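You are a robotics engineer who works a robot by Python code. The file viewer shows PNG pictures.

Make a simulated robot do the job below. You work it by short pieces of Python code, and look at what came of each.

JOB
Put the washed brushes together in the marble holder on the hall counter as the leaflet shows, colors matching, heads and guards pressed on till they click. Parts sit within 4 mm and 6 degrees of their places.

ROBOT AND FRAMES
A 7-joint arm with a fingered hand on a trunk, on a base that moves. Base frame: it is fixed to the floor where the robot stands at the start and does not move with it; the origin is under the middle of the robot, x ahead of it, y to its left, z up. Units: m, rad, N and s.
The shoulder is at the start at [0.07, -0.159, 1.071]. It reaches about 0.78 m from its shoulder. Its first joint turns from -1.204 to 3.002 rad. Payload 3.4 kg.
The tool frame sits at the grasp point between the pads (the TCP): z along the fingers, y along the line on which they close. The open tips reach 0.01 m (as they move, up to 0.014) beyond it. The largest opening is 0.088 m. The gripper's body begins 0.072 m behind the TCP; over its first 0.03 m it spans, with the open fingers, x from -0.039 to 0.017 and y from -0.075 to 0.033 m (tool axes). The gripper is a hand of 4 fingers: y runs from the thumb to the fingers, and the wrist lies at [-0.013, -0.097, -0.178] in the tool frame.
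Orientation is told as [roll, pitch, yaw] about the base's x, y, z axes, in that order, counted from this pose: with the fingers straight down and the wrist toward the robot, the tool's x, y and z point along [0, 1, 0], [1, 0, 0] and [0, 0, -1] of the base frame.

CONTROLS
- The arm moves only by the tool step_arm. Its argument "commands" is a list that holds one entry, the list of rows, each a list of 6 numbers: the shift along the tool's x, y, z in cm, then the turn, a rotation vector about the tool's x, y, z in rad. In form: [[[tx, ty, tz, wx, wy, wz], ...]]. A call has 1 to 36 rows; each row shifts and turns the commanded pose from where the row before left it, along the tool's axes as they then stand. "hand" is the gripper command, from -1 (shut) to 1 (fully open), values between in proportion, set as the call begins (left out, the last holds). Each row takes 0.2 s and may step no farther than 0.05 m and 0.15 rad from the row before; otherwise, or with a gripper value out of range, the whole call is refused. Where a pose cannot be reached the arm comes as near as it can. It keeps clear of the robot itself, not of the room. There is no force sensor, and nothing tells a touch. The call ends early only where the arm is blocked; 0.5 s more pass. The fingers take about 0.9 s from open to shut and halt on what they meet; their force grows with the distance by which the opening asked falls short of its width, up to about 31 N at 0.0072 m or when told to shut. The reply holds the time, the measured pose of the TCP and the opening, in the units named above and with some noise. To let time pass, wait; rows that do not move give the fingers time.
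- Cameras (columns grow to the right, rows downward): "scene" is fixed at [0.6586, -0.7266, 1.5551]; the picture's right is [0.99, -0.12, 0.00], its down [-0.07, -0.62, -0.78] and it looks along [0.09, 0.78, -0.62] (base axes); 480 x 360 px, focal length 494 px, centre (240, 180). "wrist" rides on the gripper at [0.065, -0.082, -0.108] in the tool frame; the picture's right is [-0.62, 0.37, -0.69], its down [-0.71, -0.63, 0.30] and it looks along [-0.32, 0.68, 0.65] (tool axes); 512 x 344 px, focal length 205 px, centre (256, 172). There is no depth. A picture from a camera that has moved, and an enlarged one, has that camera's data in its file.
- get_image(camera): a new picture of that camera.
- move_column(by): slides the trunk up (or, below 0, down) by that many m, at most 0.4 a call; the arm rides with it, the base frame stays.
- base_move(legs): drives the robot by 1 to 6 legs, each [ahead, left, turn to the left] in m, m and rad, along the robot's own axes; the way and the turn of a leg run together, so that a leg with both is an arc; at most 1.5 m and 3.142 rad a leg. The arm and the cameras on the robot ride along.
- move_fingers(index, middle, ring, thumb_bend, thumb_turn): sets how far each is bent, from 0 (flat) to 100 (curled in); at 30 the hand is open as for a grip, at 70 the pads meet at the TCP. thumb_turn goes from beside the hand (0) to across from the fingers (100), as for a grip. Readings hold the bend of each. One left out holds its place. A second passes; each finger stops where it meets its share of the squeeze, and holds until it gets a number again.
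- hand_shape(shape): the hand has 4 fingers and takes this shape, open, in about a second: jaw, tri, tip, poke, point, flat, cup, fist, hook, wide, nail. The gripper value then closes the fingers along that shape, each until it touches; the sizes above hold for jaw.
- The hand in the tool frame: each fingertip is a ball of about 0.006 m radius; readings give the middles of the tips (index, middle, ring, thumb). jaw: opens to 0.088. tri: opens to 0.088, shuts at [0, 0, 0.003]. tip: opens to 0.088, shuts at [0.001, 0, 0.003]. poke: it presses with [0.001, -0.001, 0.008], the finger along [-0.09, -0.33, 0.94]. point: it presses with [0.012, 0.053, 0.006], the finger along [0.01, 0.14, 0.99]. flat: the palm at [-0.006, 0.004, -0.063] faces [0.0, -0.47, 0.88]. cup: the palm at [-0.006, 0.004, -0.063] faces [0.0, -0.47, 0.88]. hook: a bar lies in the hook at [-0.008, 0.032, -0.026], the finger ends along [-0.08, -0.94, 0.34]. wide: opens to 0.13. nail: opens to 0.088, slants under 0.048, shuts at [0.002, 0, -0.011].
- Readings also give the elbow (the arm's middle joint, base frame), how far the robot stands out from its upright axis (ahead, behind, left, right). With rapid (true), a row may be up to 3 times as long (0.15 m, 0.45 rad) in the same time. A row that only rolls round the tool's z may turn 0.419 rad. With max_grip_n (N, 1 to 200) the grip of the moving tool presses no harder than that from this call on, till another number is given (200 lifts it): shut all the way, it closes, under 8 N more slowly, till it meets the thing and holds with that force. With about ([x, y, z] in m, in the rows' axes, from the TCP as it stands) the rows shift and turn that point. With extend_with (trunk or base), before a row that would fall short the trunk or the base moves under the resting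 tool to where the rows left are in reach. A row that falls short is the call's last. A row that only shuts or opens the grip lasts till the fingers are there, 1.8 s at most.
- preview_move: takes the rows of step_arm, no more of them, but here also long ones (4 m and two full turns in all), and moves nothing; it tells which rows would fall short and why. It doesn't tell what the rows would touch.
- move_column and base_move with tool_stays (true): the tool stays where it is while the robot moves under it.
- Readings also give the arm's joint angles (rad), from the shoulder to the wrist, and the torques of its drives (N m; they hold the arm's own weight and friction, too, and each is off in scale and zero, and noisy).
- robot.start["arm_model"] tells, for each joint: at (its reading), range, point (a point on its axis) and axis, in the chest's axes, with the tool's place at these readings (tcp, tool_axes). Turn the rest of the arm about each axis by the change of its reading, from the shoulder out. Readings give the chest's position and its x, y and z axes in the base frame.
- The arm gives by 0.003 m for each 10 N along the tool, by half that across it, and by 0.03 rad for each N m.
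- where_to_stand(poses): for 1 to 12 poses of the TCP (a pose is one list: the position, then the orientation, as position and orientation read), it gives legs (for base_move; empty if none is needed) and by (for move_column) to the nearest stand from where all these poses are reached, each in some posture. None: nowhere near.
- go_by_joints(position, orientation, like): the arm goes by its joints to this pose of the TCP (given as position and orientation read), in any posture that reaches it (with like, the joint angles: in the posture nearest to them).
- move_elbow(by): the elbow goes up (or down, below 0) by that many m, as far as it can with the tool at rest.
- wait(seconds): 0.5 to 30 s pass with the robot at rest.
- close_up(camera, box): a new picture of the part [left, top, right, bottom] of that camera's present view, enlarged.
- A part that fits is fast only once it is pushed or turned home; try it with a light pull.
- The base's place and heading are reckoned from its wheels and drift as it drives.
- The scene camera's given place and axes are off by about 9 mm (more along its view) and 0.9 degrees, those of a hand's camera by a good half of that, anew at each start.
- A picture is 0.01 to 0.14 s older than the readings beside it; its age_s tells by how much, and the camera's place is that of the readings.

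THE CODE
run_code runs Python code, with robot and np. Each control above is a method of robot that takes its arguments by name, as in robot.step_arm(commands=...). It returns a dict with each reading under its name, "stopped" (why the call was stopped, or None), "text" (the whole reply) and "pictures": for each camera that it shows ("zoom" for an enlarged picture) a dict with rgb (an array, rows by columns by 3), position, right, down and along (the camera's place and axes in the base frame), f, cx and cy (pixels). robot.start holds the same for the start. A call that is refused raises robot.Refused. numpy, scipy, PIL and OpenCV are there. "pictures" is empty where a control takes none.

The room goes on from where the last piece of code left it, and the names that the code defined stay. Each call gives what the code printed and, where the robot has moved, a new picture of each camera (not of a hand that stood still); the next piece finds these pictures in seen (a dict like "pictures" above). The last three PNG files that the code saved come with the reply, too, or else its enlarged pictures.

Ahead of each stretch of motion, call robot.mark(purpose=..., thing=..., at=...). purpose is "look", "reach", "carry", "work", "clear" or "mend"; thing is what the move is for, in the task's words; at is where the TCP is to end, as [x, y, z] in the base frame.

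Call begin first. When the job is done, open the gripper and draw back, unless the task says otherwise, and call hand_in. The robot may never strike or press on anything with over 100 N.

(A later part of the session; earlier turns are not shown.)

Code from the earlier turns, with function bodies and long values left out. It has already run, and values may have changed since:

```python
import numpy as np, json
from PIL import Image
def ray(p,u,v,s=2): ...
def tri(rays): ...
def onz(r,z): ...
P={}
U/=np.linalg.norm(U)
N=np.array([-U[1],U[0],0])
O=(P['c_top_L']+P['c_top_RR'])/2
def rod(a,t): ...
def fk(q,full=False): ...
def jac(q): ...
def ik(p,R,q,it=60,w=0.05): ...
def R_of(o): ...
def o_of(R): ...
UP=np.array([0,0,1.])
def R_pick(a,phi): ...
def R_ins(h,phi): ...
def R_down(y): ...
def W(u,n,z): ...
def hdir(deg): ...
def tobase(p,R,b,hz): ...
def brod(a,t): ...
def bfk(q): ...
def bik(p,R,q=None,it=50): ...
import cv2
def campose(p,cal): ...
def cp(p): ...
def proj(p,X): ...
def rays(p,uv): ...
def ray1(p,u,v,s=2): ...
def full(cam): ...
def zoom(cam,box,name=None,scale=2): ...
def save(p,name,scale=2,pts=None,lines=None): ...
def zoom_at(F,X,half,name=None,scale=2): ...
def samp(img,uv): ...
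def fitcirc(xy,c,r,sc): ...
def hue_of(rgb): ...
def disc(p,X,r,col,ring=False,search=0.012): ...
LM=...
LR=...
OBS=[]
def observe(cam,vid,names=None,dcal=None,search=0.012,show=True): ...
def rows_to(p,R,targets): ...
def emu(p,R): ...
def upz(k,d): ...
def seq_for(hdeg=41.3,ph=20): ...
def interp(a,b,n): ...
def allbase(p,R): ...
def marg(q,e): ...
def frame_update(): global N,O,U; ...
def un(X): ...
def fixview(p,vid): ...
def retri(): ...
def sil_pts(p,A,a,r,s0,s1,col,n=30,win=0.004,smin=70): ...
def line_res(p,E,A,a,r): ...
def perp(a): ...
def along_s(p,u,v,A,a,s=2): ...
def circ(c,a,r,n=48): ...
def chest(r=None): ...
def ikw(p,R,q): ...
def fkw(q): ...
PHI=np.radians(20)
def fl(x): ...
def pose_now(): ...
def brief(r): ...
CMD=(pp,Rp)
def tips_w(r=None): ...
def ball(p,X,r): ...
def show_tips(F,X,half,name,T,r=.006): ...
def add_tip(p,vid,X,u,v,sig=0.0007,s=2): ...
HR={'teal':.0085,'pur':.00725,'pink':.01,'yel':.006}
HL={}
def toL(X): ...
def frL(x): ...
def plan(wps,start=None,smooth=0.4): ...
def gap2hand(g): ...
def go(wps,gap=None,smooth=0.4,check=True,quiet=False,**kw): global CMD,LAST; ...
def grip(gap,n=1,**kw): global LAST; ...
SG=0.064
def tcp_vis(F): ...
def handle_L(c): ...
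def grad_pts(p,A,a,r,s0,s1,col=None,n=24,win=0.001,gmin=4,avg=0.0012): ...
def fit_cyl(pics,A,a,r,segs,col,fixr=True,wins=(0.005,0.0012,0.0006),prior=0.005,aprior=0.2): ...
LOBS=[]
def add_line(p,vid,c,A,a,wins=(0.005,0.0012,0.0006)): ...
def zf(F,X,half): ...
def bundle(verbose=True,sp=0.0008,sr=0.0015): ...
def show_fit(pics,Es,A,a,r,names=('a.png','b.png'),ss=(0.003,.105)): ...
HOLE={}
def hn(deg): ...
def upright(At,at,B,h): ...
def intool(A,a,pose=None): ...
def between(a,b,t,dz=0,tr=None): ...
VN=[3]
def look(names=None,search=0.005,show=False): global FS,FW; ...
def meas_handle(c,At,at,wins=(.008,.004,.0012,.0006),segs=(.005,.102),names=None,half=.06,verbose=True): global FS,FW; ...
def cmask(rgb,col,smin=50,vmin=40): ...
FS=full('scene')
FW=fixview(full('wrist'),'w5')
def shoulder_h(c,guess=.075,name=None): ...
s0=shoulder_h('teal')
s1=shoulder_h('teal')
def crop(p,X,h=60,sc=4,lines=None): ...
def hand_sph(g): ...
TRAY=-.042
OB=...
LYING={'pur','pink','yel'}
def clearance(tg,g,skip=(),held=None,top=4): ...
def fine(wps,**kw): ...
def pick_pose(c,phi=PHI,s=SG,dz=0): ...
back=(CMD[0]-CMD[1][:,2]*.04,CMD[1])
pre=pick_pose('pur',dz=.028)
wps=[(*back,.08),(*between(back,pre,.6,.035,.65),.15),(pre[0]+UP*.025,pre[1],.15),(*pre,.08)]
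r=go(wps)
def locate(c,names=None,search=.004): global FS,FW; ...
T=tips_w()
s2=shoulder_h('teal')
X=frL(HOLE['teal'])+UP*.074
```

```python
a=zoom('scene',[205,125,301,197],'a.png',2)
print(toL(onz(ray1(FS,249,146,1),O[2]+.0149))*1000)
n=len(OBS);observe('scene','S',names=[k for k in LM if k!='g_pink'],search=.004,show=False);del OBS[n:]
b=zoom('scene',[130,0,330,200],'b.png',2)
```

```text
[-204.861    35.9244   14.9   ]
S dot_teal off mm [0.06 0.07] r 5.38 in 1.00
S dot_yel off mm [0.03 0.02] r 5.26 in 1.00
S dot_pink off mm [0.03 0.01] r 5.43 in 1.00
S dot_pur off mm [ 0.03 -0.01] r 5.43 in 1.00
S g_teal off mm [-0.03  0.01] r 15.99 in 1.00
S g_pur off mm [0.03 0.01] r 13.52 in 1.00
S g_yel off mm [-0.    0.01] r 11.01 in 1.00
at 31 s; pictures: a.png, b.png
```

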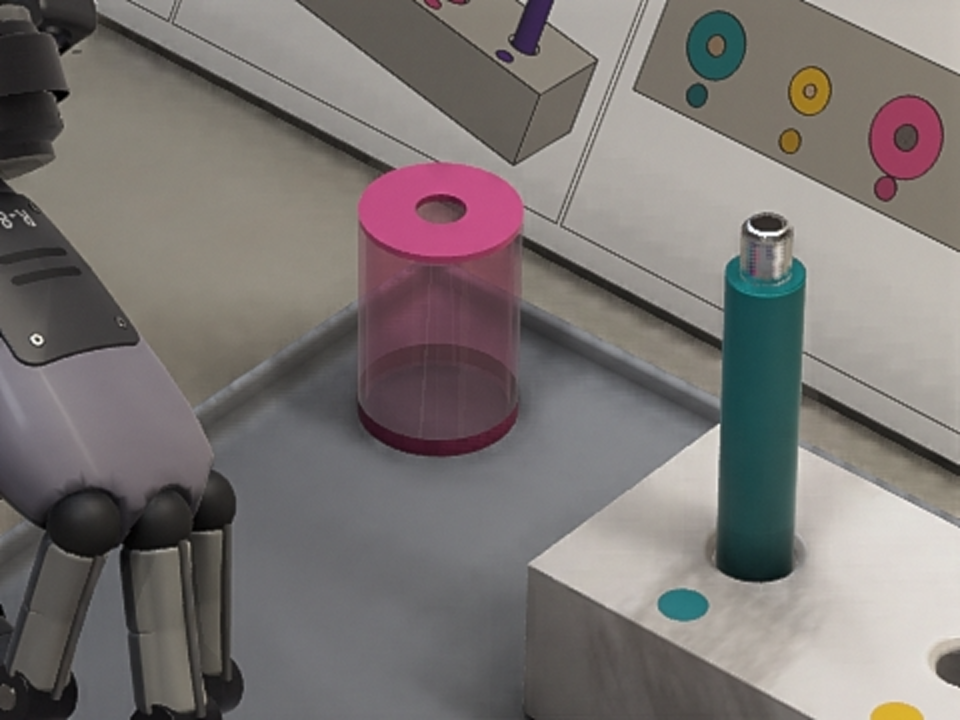

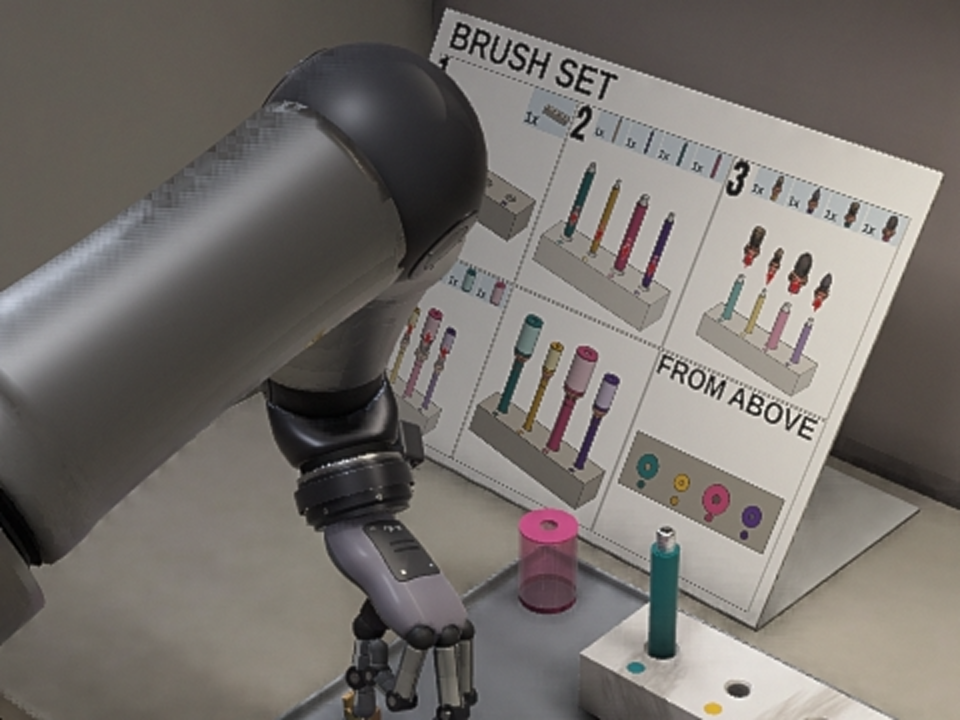

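```python
LOBS[:]=[o for o in LOBS if o[0]!='w8']
def retire(k):
    old=k+'_old%d'%len(LM);LM[old]=LM[k].copy();LR[old]=LR[k];OBS[:]=[(v,old if n==k else n,uv) for v,n,uv in OBS]
retire('g_pink');LM['g_pink']=frL([-.205,.036,.0149]);ACTIVE=[k for k in LM if 'old' not in k]
observe('scene','S',names=['g_pink'],search=.006,show=False)
OB['g_pink']=(-.205,.036,.019,.0149)
def look(names=None,search=0.005,show=False):
    VN[0]+=1;vid='w%d'%VN[0];observe('wrist',vid,names=names or ACTIVE,search=search,show=show);return vid
tgt=pick_pose('pur')[0]+UP*.0022+U*.0007
r=go([(tgt,CMD[1],.05)])
r=grip(0,max_grip_n=8)
def meas_pick(c,A,a):
    global FS,FW
    FS=full('scene');FW=full('wrist')
    pics=[zf(FS,A+a*.055,.04),zf(FW,A+a*.07,.05)]
    A,a,r2,info,Es=fit_cyl(pics,A,a,HR[c]-.0001,[(.008,.1),(.008,.102)],c,wins=(.007,.004,.0012,.0006),prior=.01)
    At,at=intool(A,a);print(toL(A)*1000,toL(A+a*.105)*1000,info,'in tool',(At+at*SG)*1000,at)
    show_fit(pics,Es,A,a,r2);return A,a,At,at
A,a_,At,at=meas_pick('pur',*handle_L('pur'))
```

```text
S g_pink off mm [0.28 0.09] r 18.99 in 0.96
t 32.0 rows 5 at [-155.8 -154.1  -25.1] err mm [-1.1  0.6 -0.2] mrad [ 5. -4.  1.] gap 0.0342 tq [11.46, -0.02, 3.1, -2.27, -0.11, 0.41, 0.0]
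t 33.6 gap 0.0132 bend [65.0, 65.0, 96.0, 64.0, 100.0] tips [[0.0073, 0.0114, 0.0033], [-0.0065, 0.0119, 0.0027], [-0.0214, -0.0061, -0.0483], [0.0002, -0.0117, 0.0014]] None
[-156.0715 -218.6796  -26.8033] [-155.5772 -113.6808  -26.908 ] [(13, 9, 28), (1, 9, 20)] in tool [ 0.6672 -1.0587  1.8352] [ 0.94    0.0042 -0.3411]
at 34 s; pictures: scene, wrist, a.png, b.png
```

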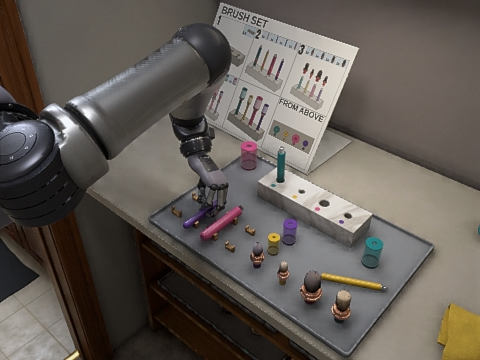

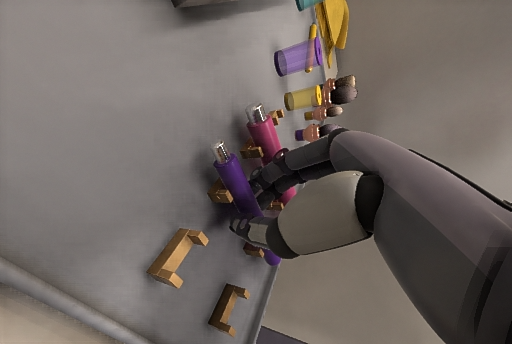

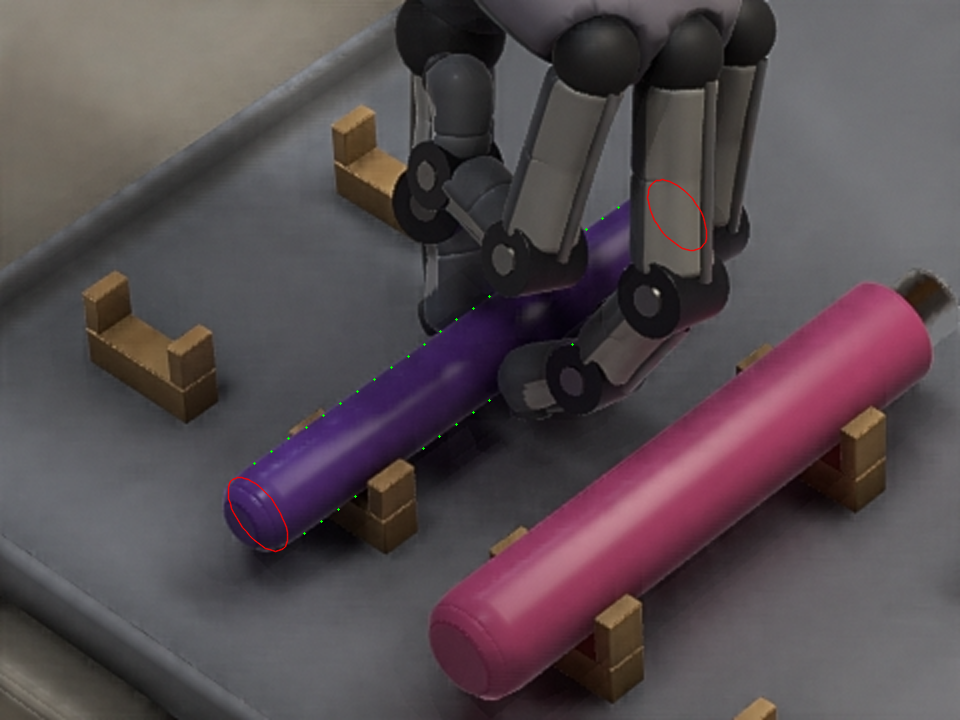

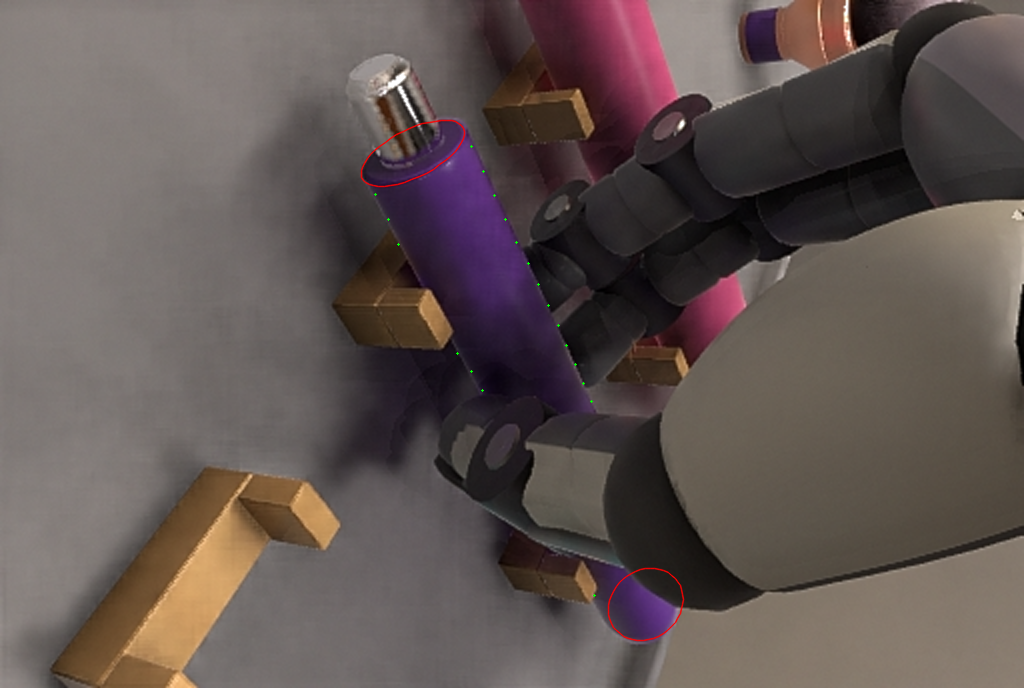

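```python
LYING.discard('pur')
def held_sph(At,at,r,L=.117): return np.array([np.r_[At+at*s,r] for s in np.linspace(r*.7,L-.004,9)])
def carry_wps(c,At,at,h,lift=.04,dz=.010):
    tg=upright(At,at,frL(HOLE[c])+UP*dz,h);up=(CMD[0]+UP*lift,CMD[1])
    return [(*up,.09),(*between(up,tg,.3,.04,.4),.16),(*between(up,tg,.8,.03,.93),.16),(*tg,.08)],tg
wps,tg=carry_wps('pur',At,at,hn(15))
clearance(fine(wps)[6:],.013,held=held_sph(At,at,HR['pur']),top=6)
m=clearance([(tg[0]-UP*.043,tg[1])],.034,top=5)
if m>.005:
    robot.mark(purpose='carry',thing='purple handle',at=fl(tg[0]-UP*.041))
    r=go(wps);print(r['fingertips'],r['joint angles'])
    A,a_,At,at=meas_handle('pur',At,at)
```

```text
clear: holder 8(row 53,s21), ly_pink 15(row 0,s14), g_pur 24(row 32,s21), tray 28(row 0,s0), g_yel 50(row 28,s21), st_teal 52(row 20,s29) of 54
clear: holder 7(row 0,s6), g_pur 20(row 0,s9), g_teal 29(row 0,s17), g_yel 34(row 0,s10), hd_pur 38(row 0,s11) of 1
t 38.2 rows 20 at [85.1 -2.7 72.2] err mm [ 0.  -0.6 -1.8] mrad [0. 3. 0.] gap 0.0119 tq [10.98, -0.46, 0.93, -2.07, -0.22, 0.8, 0.02]
[[0.0078, 0.0106, 0.0026], [-0.0085, 0.0107, 0.0028], [-0.0204, -0.0029, -0.0555], [0.0002, -0.0117, 0.0014]] [2.021, 0.195, 0.058, 1.805, 0.831, 1.251, 1.098]
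w9 dot_pur off mm [-1.14  0.4 ] r 5.47 in 1.00
w9 g_teal not found None
bottom off hole [ 2.45  4.46 10.35] lean deg [ 0.28 -5.39] [(10, 9, 25), (10, 7, 23)] in tool [-57.6  -0.3  28.2] [ 0.905  0.033 -0.424] dv [-0.4 -0.5  0.3  0.4 -0.3  0. ]
at 38 s; pictures: scene, wrist, a.png, b.png
```

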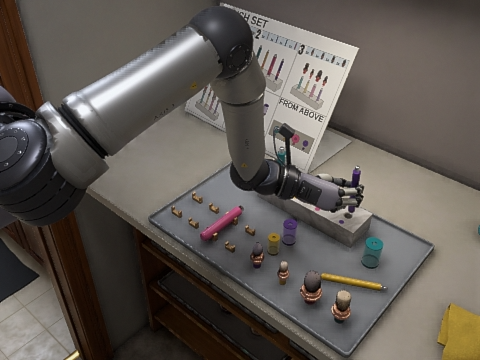

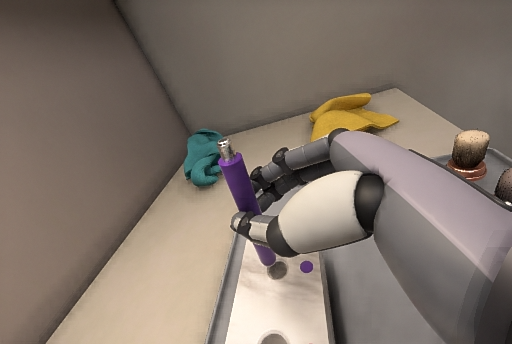

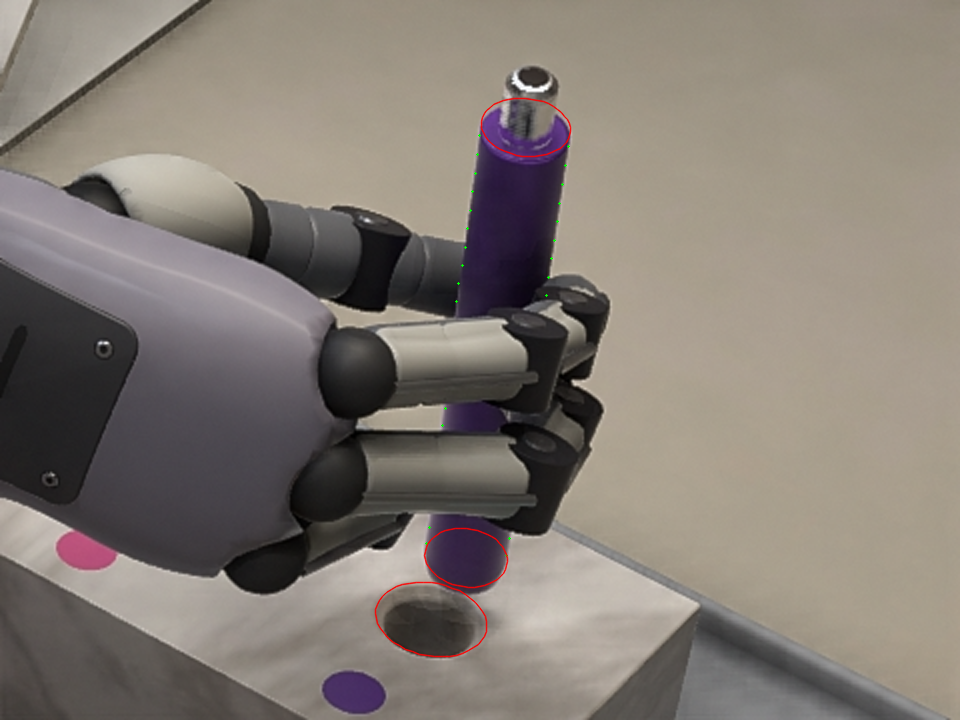

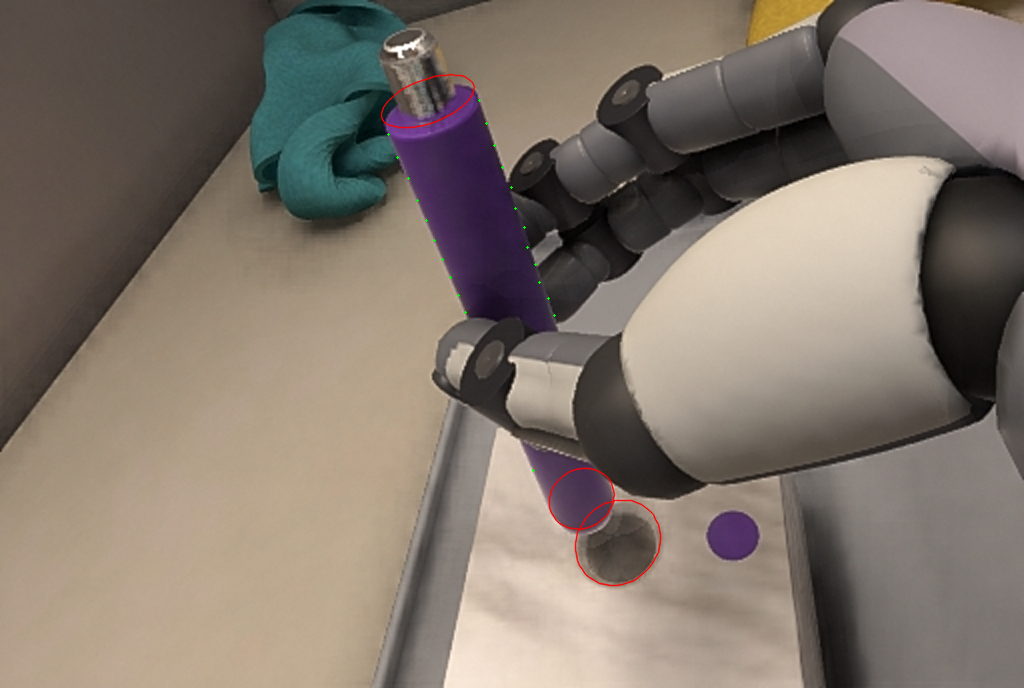

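```python
At=At-at*.0013;h=hn(15)
t1=upright(At,at,frL(HOLE['pur'])+UP*.004-h*.0006,h);t2=upright(At,at,frL(HOLE['pur'])-UP*.0325-h*.0003,h)
r=go([(*t1,.03,.25),(t1[0]-UP*.008,t1[1],.025),(*t2,.035)],smooth=.3);print(r['fingertips'])
A,a_,At2,at2=meas_handle('pur',At,at,wins=(.003,.0012,.0006),segs=(.034,.102))
s=shoulder_h('pur');X=frL(HOLE['pur'])+UP*.074
Image.fromarray(crop(s,X,lines=[circ(X,UP,HR['pur'])])).save('c.png')
```

```text
t 40.7 rows 10 at [82.8 -0.8 32.7] err mm [ 0.5  0.1 -0.2] mrad [2. 5. 2.] gap 0.0124 tq [11.39, -0.49, 0.62, -2.32, -0.12, 0.69, -0.01]
[[0.0078, 0.0106, 0.0026], [-0.0085, 0.0107, 0.0028], [-0.0204, -0.0029, -0.0555], [0.0002, -0.0117, 0.0014]]
w10 dot_pink off mm [-1.67  0.28] r 5.47 in 0.74
w10 dot_pur not found None
w10 g_teal not found None
bottom off hole [ -0.18   0.2  -32.47] lean deg [-0.11  0.17] [(12, 10, 27), (12, 12, 29)] in tool [-58.6  -0.7  29. ] [ 0.906  0.031 -0.422] dv [-0.6 -0.7  0.6  0.4 -0.3  0.1]
at 41 s; pictures: scene, wrist, a.png, b.png, c.png
```

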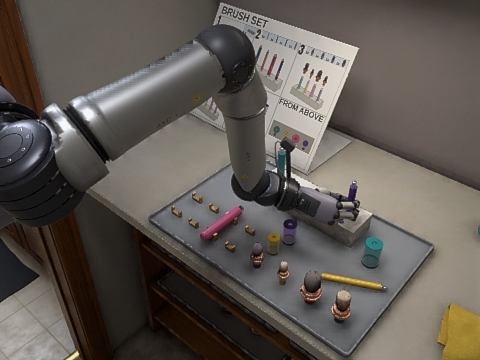

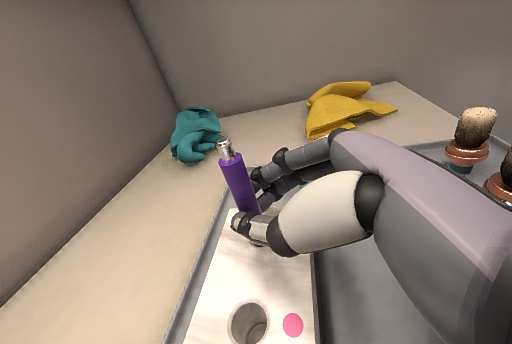

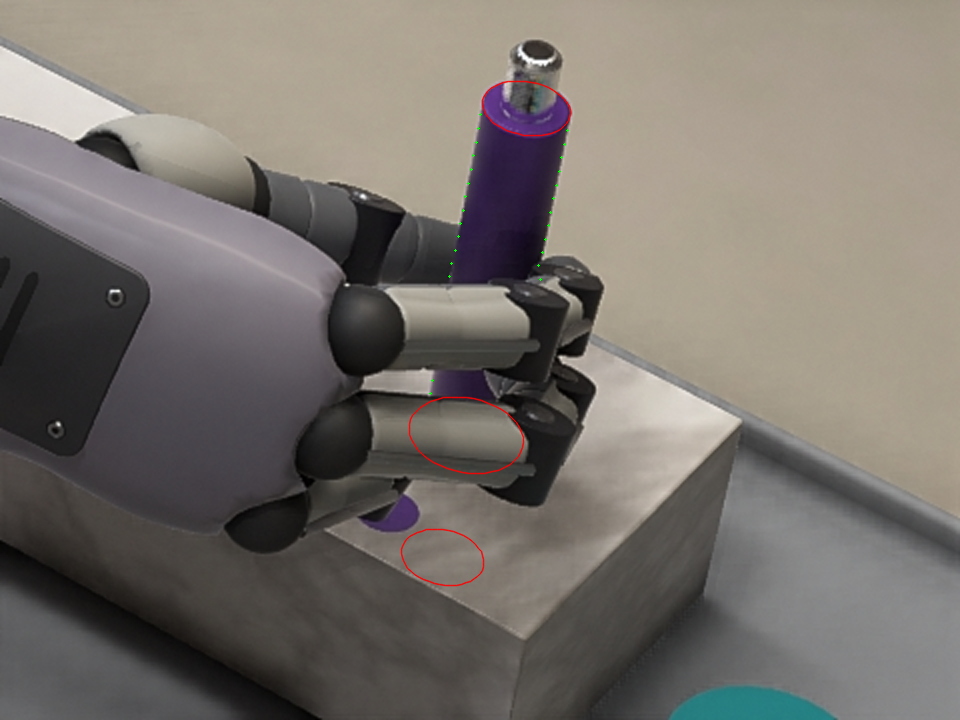

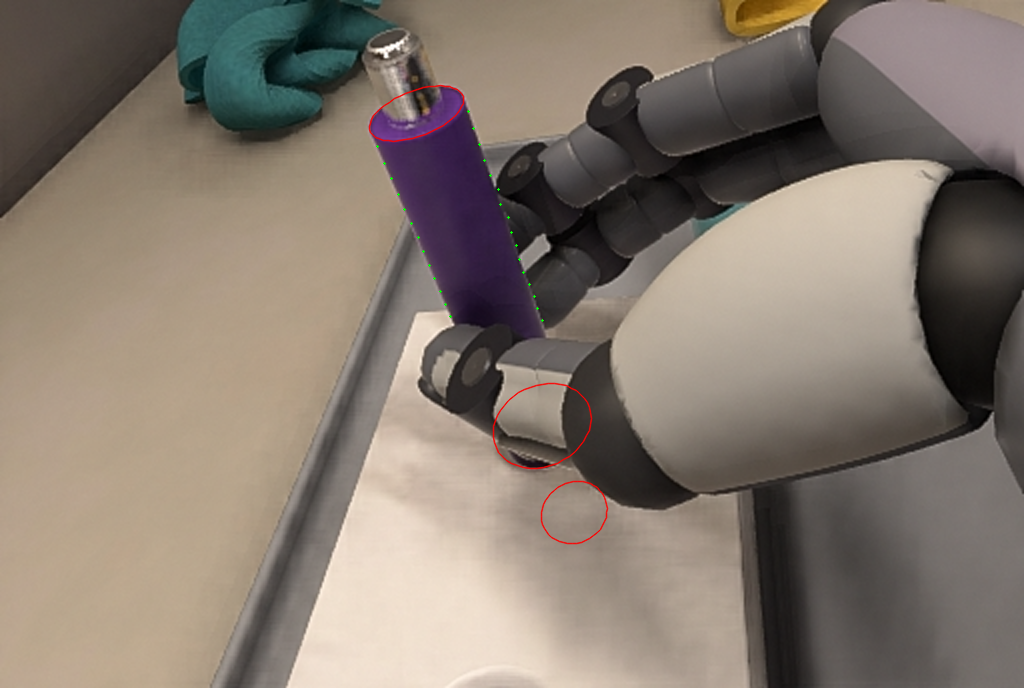

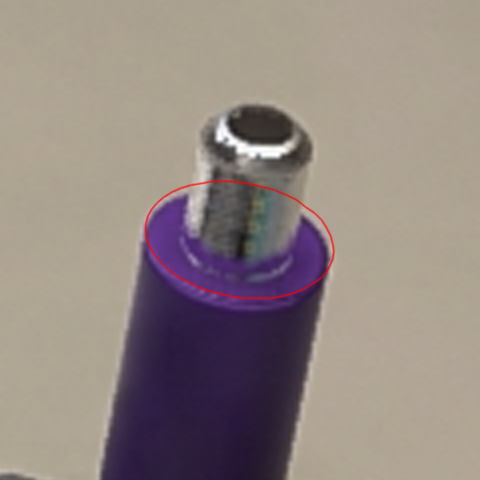

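```python
OB['st_pur']=(*HOLE['pur'][:2],.00725,.085)
back=(CMD[0]-CMD[1][:,2]*.035+UP*.012,CMD[1]);pre=pick_pose('pink',dz=.03)
wps=[(*back,.08),(*between(back,pre,.55,.045,.6),.16),(pre[0]+UP*.025,pre[1],.16),(*pre,.08)]
m=clearance(fine(wps),.036,top=6)
if m>.004:
    robot.mark(purpose='clear',thing='purple handle',at=fl(back[0]))
    r=grip(.036)
    robot.mark(purpose='reach',thing='pink handle',at=fl(pick_pose('pink')[0]))
    r=go(wps)
    FS=full('scene');T=tips_w();a=show_tips(FS,CMD[0]-UP*.01,.04,'a.png',T)
    vid=look();FW=full('wrist');A,a_=handle_L('pink')
    pics=[zf(FS,A+a_*.055,.04),zf(FW,A+a_*.07,.05)];save(pics[1],'b.png',2,lines=[proj(pics[1],circ(A+a_*s_,a_,.01)) for s_ in(.064,.105)])
    s=shoulder_h('pur');X=frL(HOLE['pur'])+UP*.073
    Image.fromarray(crop(s,X,lines=[circ(X,UP,HR['pur'])])).save('c.png')
```

```text
clear: st_pur 8(row 3,s0), holder 13(row 0,s6), ly_pink 18(row 53,s0), g_pur 31(row 0,s9), g_teal 34(row 0,s17), tray 36(row 53,s0) of 54
t 42.1 gap 0.0364 bend [54.0, 54.0, 95.0, 52.0, 100.0] tips [[0.0088, 0.0231, 0.0031], [-0.0085, 0.0226, 0.0025], [-0.0209, -0.0061, -0.0473], [-0.0005, -0.0237, 0.0021]] None
t 46.2 rows 18 at [-105.6 -155.1    5.2] err mm [-0.5 -0.1 -0.2] mrad [1. 4. 2.] gap 0.0368 tq [11.57, 0.38, 2.61, -2.06, -0.14, 0.38, 0.02]
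w11 g_pur off mm [ 1.64 -0.94] r 13.52 in 0.99
w11 g_yel off mm [ 1.53 -1.05] r 11.01 in 0.96
at 46 s; pictures: scene, wrist, a.png, b.png, c.png
```

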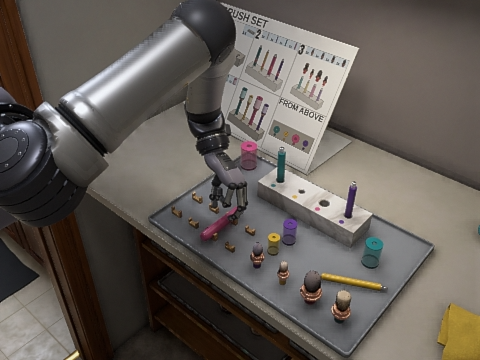

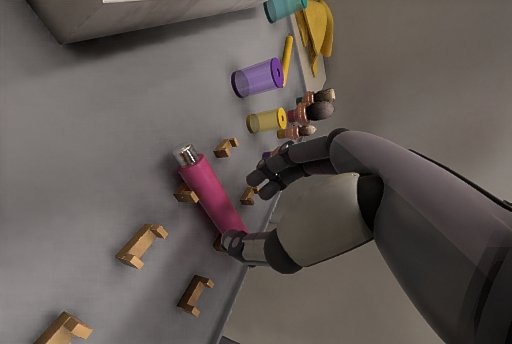

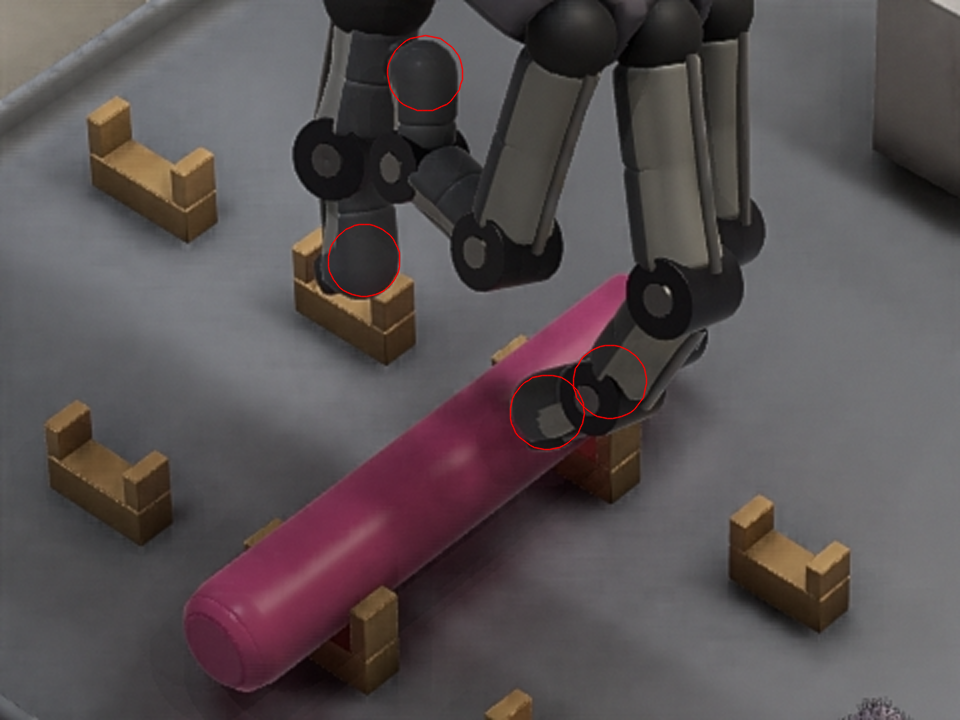

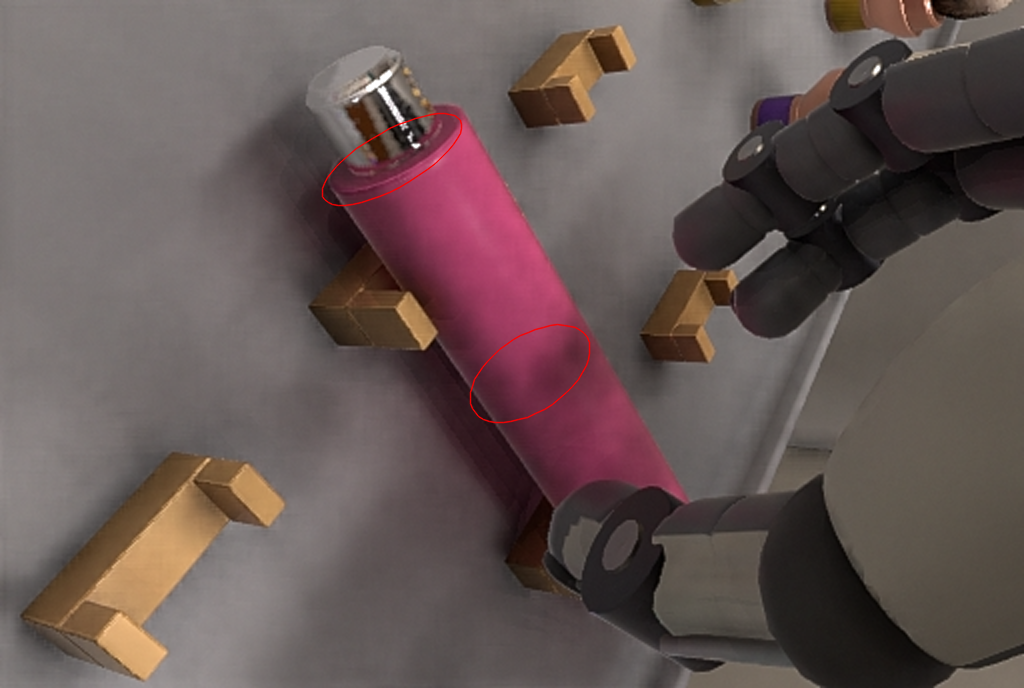

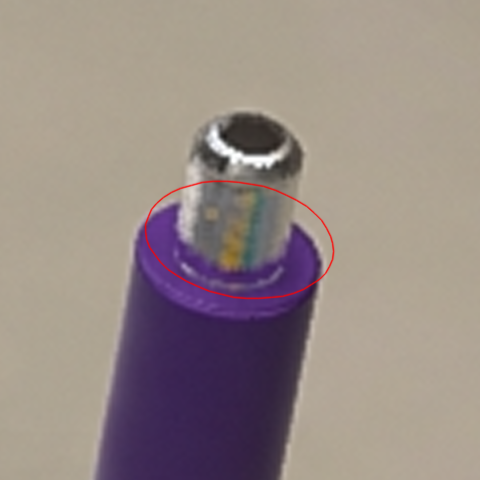

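```python
tgt=pick_pose('pink')[0]+UP*.0022+U*.0007
r=go([(tgt,CMD[1],.05)])
r=grip(0,max_grip_n=8)
A,a_,At,at=meas_pick('pink',*handle_L('pink'))
LYING.discard('pink')
wps,tg=carry_wps('pink',At,at,hn(10))
clearance(fine(wps)[6:],.018,held=held_sph(At,at,HR['pink']),top=6)
m=clearance([(tg[0]-UP*.044,tg[1])],.036,top=5)
```

```text
t 47.6 rows 5 at [-104.4 -154.5  -22.9] err mm [-0.1  0.4 -0.5] mrad [-0.  2. -1.] gap 0.0368 tq [10.99, 0.41, 2.42, -2.26, -0.14, 0.43, 0.04]
t 49.2 gap 0.017 bend [64.0, 64.0, 97.0, 61.0, 100.0] tips [[0.007, 0.0127, 0.0033], [-0.0073, 0.0131, 0.0036], [-0.0207, -0.0068, -0.0484], [-0.0003, -0.0148, 0.0023]] None
[-105.2087 -218.9353  -23.2428] [-103.8853 -113.9455  -22.6197] [(15, 11, 29), (6, 13, 23)] in tool [ 0.158  -0.0503  0.4362] [ 0.9376  0.0129 -0.3476]
clear: holder 7(row 50,s21), st_pur 15(row 50,s14), tray 31(row 0,s0), g_pur 32(row 31,s21), st_teal 52(row 44,s4), g_yel 52(row 26,s21) of 51
clear: holder 6(row 0,s6), st_pur 8(row 0,s14), g_pur 15(row 0,s8), g_yel 42(row 0,s9), tray 48(row 0,s6) of 1
at 49 s; pictures: scene, wrist, a.png, b.png
```

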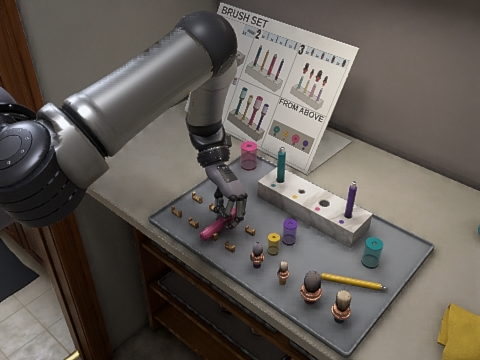

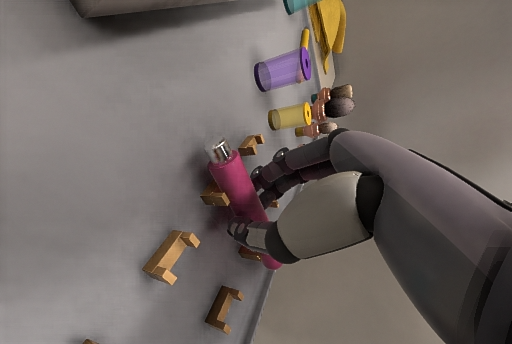

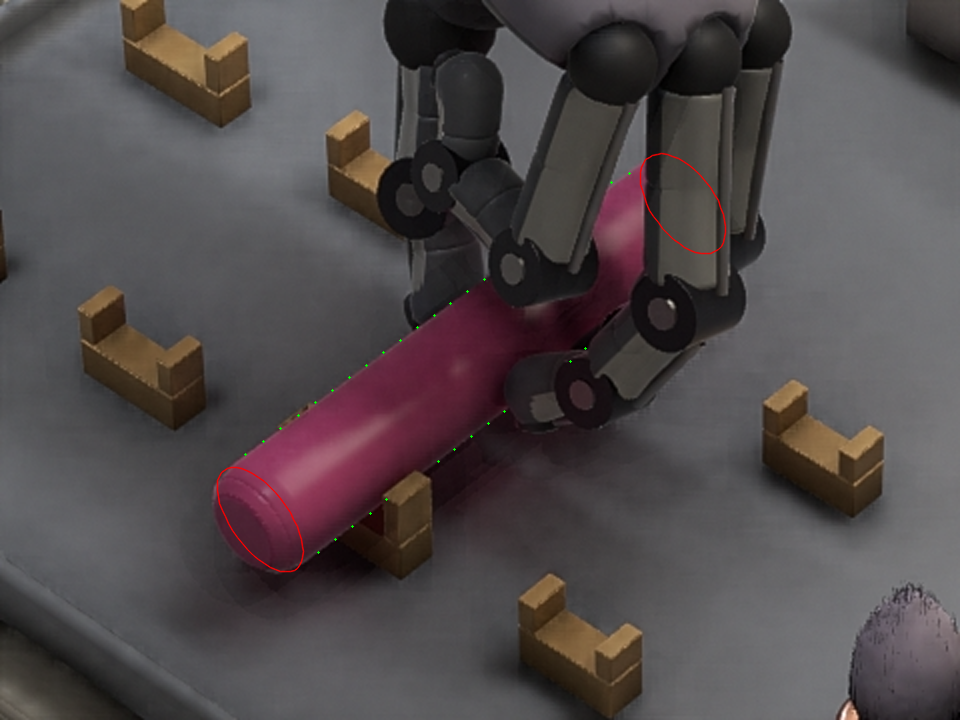

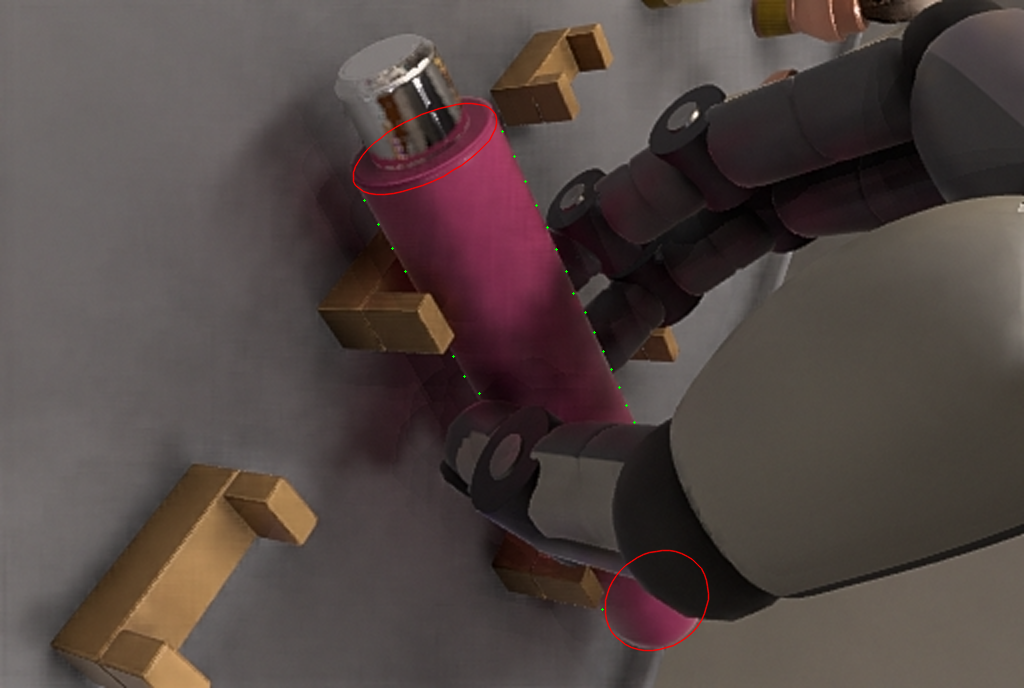

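```python
G=At+at*SG;at=rod(np.array([0,1.,0]),np.radians(4))@at;At=G-at*SG;print(at)
wps,tg=carry_wps('pink',At,at,hn(12))
robot.mark(purpose='carry',thing='pink handle',at=fl(tg[0]-UP*.043))
r=go(wps);print(r['fingertips'],r['joint angles'])
A,a_,At,at=meas_handle('pink',At,at)
```

```text
[ 0.911   0.0129 -0.4121]
t 53.5 rows 18 at [28.8 -0.3 75.4] err mm [0.6 0.1 1.3] mrad [1. 1. 1.] gap 0.0172 tq [11.64, 0.23, 0.44, -2.29, -0.21, 0.65, 0.01]
[[0.0064, 0.0121, 0.0032], [-0.0075, 0.0121, 0.0029], [-0.0211, -0.0035, -0.056], [-0.0003, -0.0148, 0.0023]] [2.077, -0.012, 0.051, 1.848, 0.997, 1.143, 1.072]
w12 dot_pink off mm [-0.75  0.66] r 5.47 in 1.00
w12 dot_pur not found None
w12 g_teal not found None
w12 g_pur not found None
w12 g_yel not found None
bottom off hole [-0.05 -0.43 10.02] lean deg [0.34 0.98] [(7, 12, 27), (10, 8, 23)] in tool [-58.3  -0.9  26.5] [ 0.918  0.015 -0.396] dv [-0.  -0.6  0.3  0.4 -0.1 -0.1]
at 53 s; pictures: scene, wrist, a.png, b.png
```

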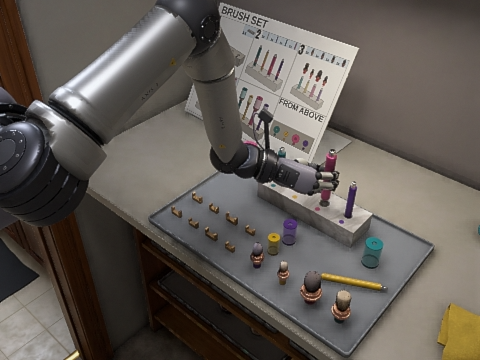

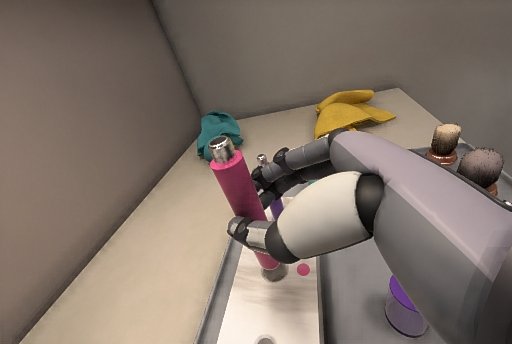

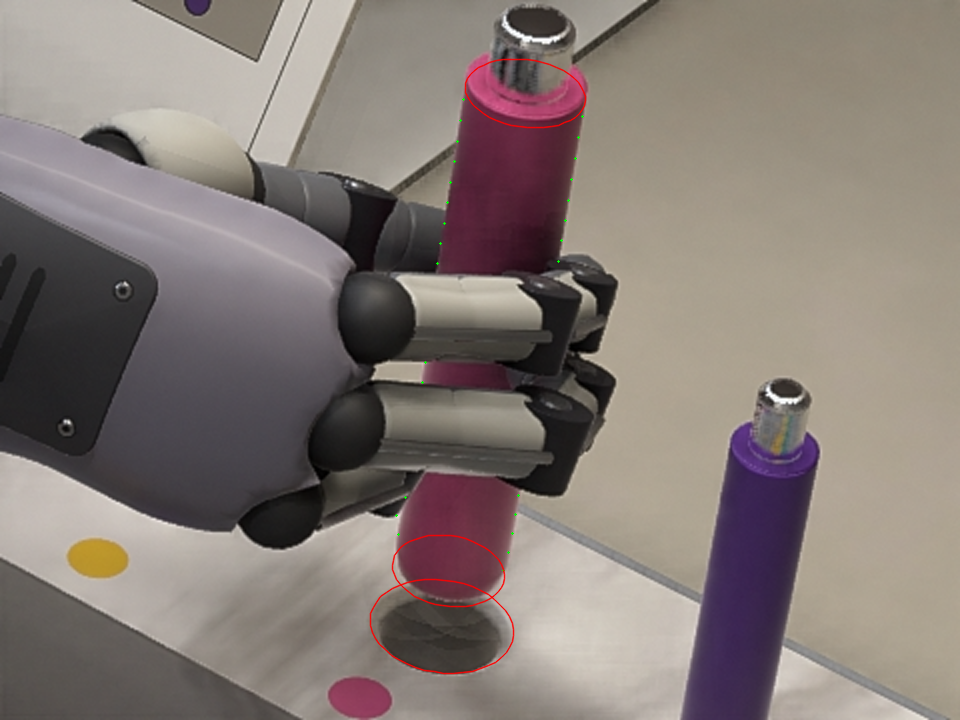

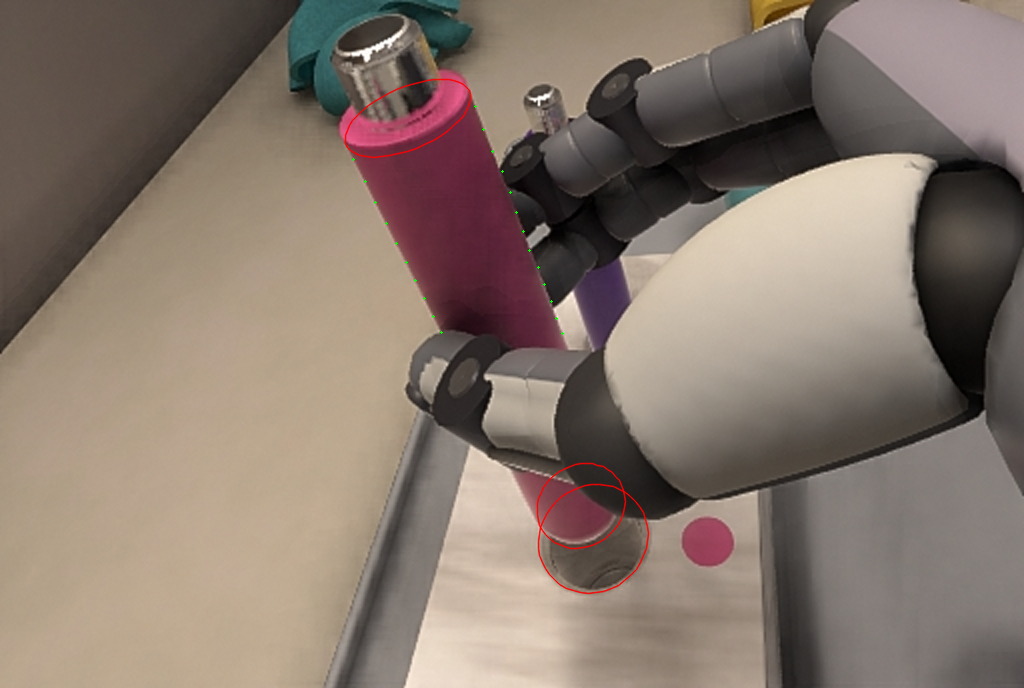

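```python
At=At+at*.0013;h=hn(12)
t1=upright(At,at,frL(HOLE['pink'])+UP*.004,h);t2=upright(At,at,frL(HOLE['pink'])-UP*.034,h)
clearance([t2],.036)
r=go([(*t1,.03,.25),(t1[0]-UP*.008,t1[1],.025),(*t2,.035)],smooth=.3);print(r['fingertips'])
A,a_,At2,at2=meas_handle('pink',At,at,wins=(.003,.0012,.0006),segs=(.036,.102))
s=shoulder_h('pink');X=frL(HOLE['pink'])+UP*.072
Image.fromarray(crop(s,X,lines=[circ(X,UP,HR['pink'])])).save('c.png')
```

```text
clear: holder 6(row 0,s6), st_pur 9(row 0,s14), g_pur 18(row 0,s8), g_yel 47(row 0,s9) of 1
t 55.8 rows 9 at [28.1 -0.7 28.8] err mm [0.2 0.5 0.1] mrad [1. 3. 1.] gap 0.0171 tq [10.01, 0.13, 0.47, -1.51, -0.12, 0.05, -0.17]
[[0.008, 0.0119, 0.0033], [-0.007, 0.0125, 0.0028], [-0.0211, -0.0035, -0.056], [-0.0003, -0.0148, 0.0023]]
w13 dot_yel off mm [-0.46 -1.15] r 5.41 in 0.71
w13 dot_pink not found None
w13 dot_pur not found None
w13 g_teal off mm [-2.3   1.54] r 15.67 in 0.97
w13 g_pur not found None
bottom off hole [ -0.3   -0.18 -33.59] lean deg [-0.62 -0.31] [(15, 12, 28), (12, 15, 33)] in tool [-57.1  -1.1  26. ] [ 0.915  0.006 -0.403] dv [-1.1 -0.4 -1.2  0.8  0.3  0.5]
at 56 s; pictures: scene, wrist, a.png, b.png, c.png
```

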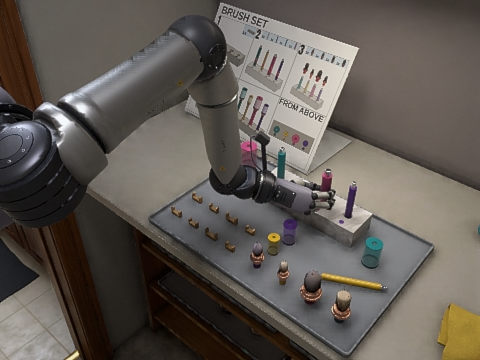

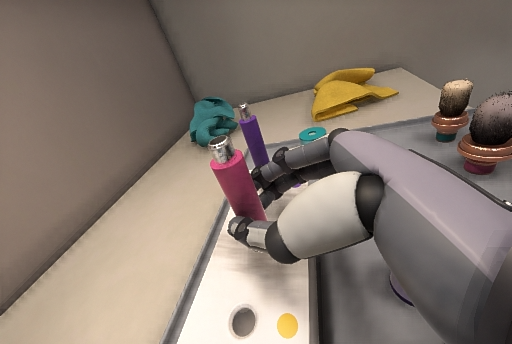

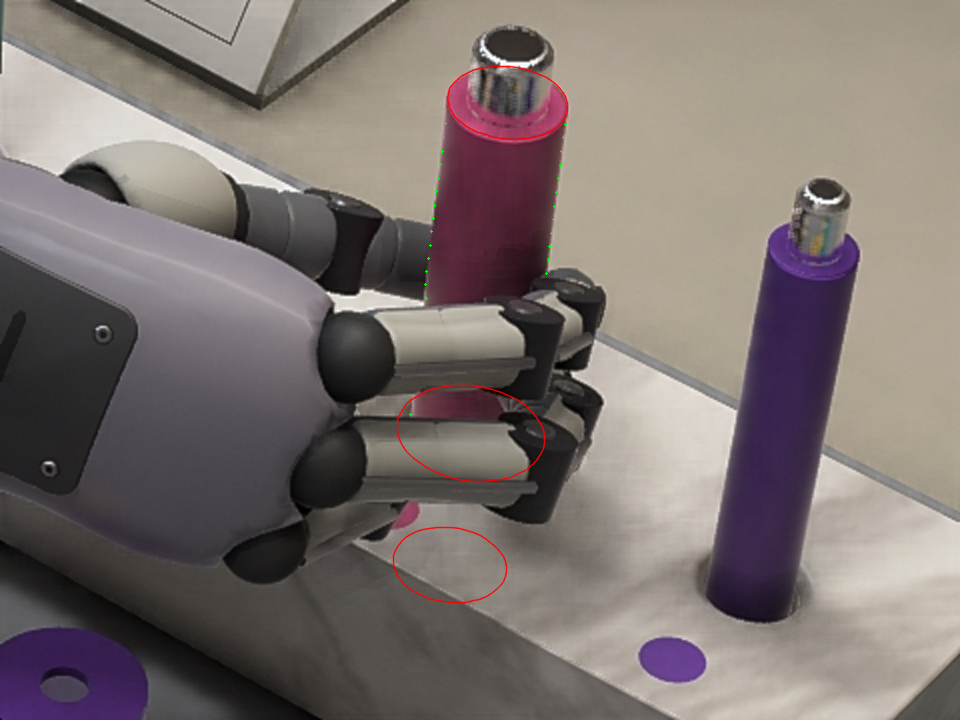

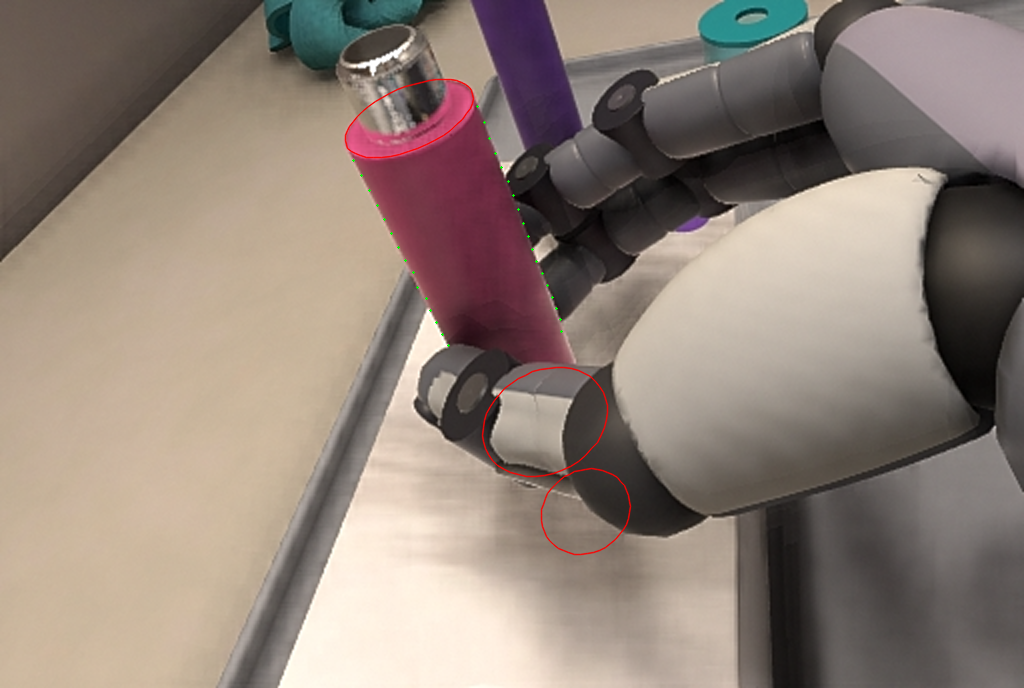

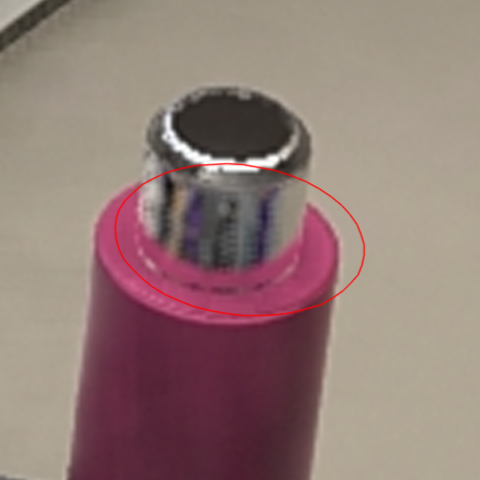

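```python
p,R=tcp_vis(FW)
def ball_t(pp,x,r): return ball(pp,p+R@np.array(x),r)
a=zf(FS,p+R@[0,-.02,-.045],.055);b=zf(FW,p+R@[0,-.03,-.04],.05)
S=hand_sph(.017)
for pp,nm in[(a,'a.png'),(b,'b.png')]: save(pp,nm,2,lines=[ball_t(pp,s[:3],s[3]) for s in S[[0,1,2,3,4,5,6,8,14,15,16,17,18,19,20]]])
c=zf(FS,p+R@[0,-.07,-.13],.13);save(c,'c.png',2,lines=[ball_t(c,s[:3],s[3]) for s in S[8:14]])
```

```text
at 56 s; pictures: a.png, b.png, c.png
```

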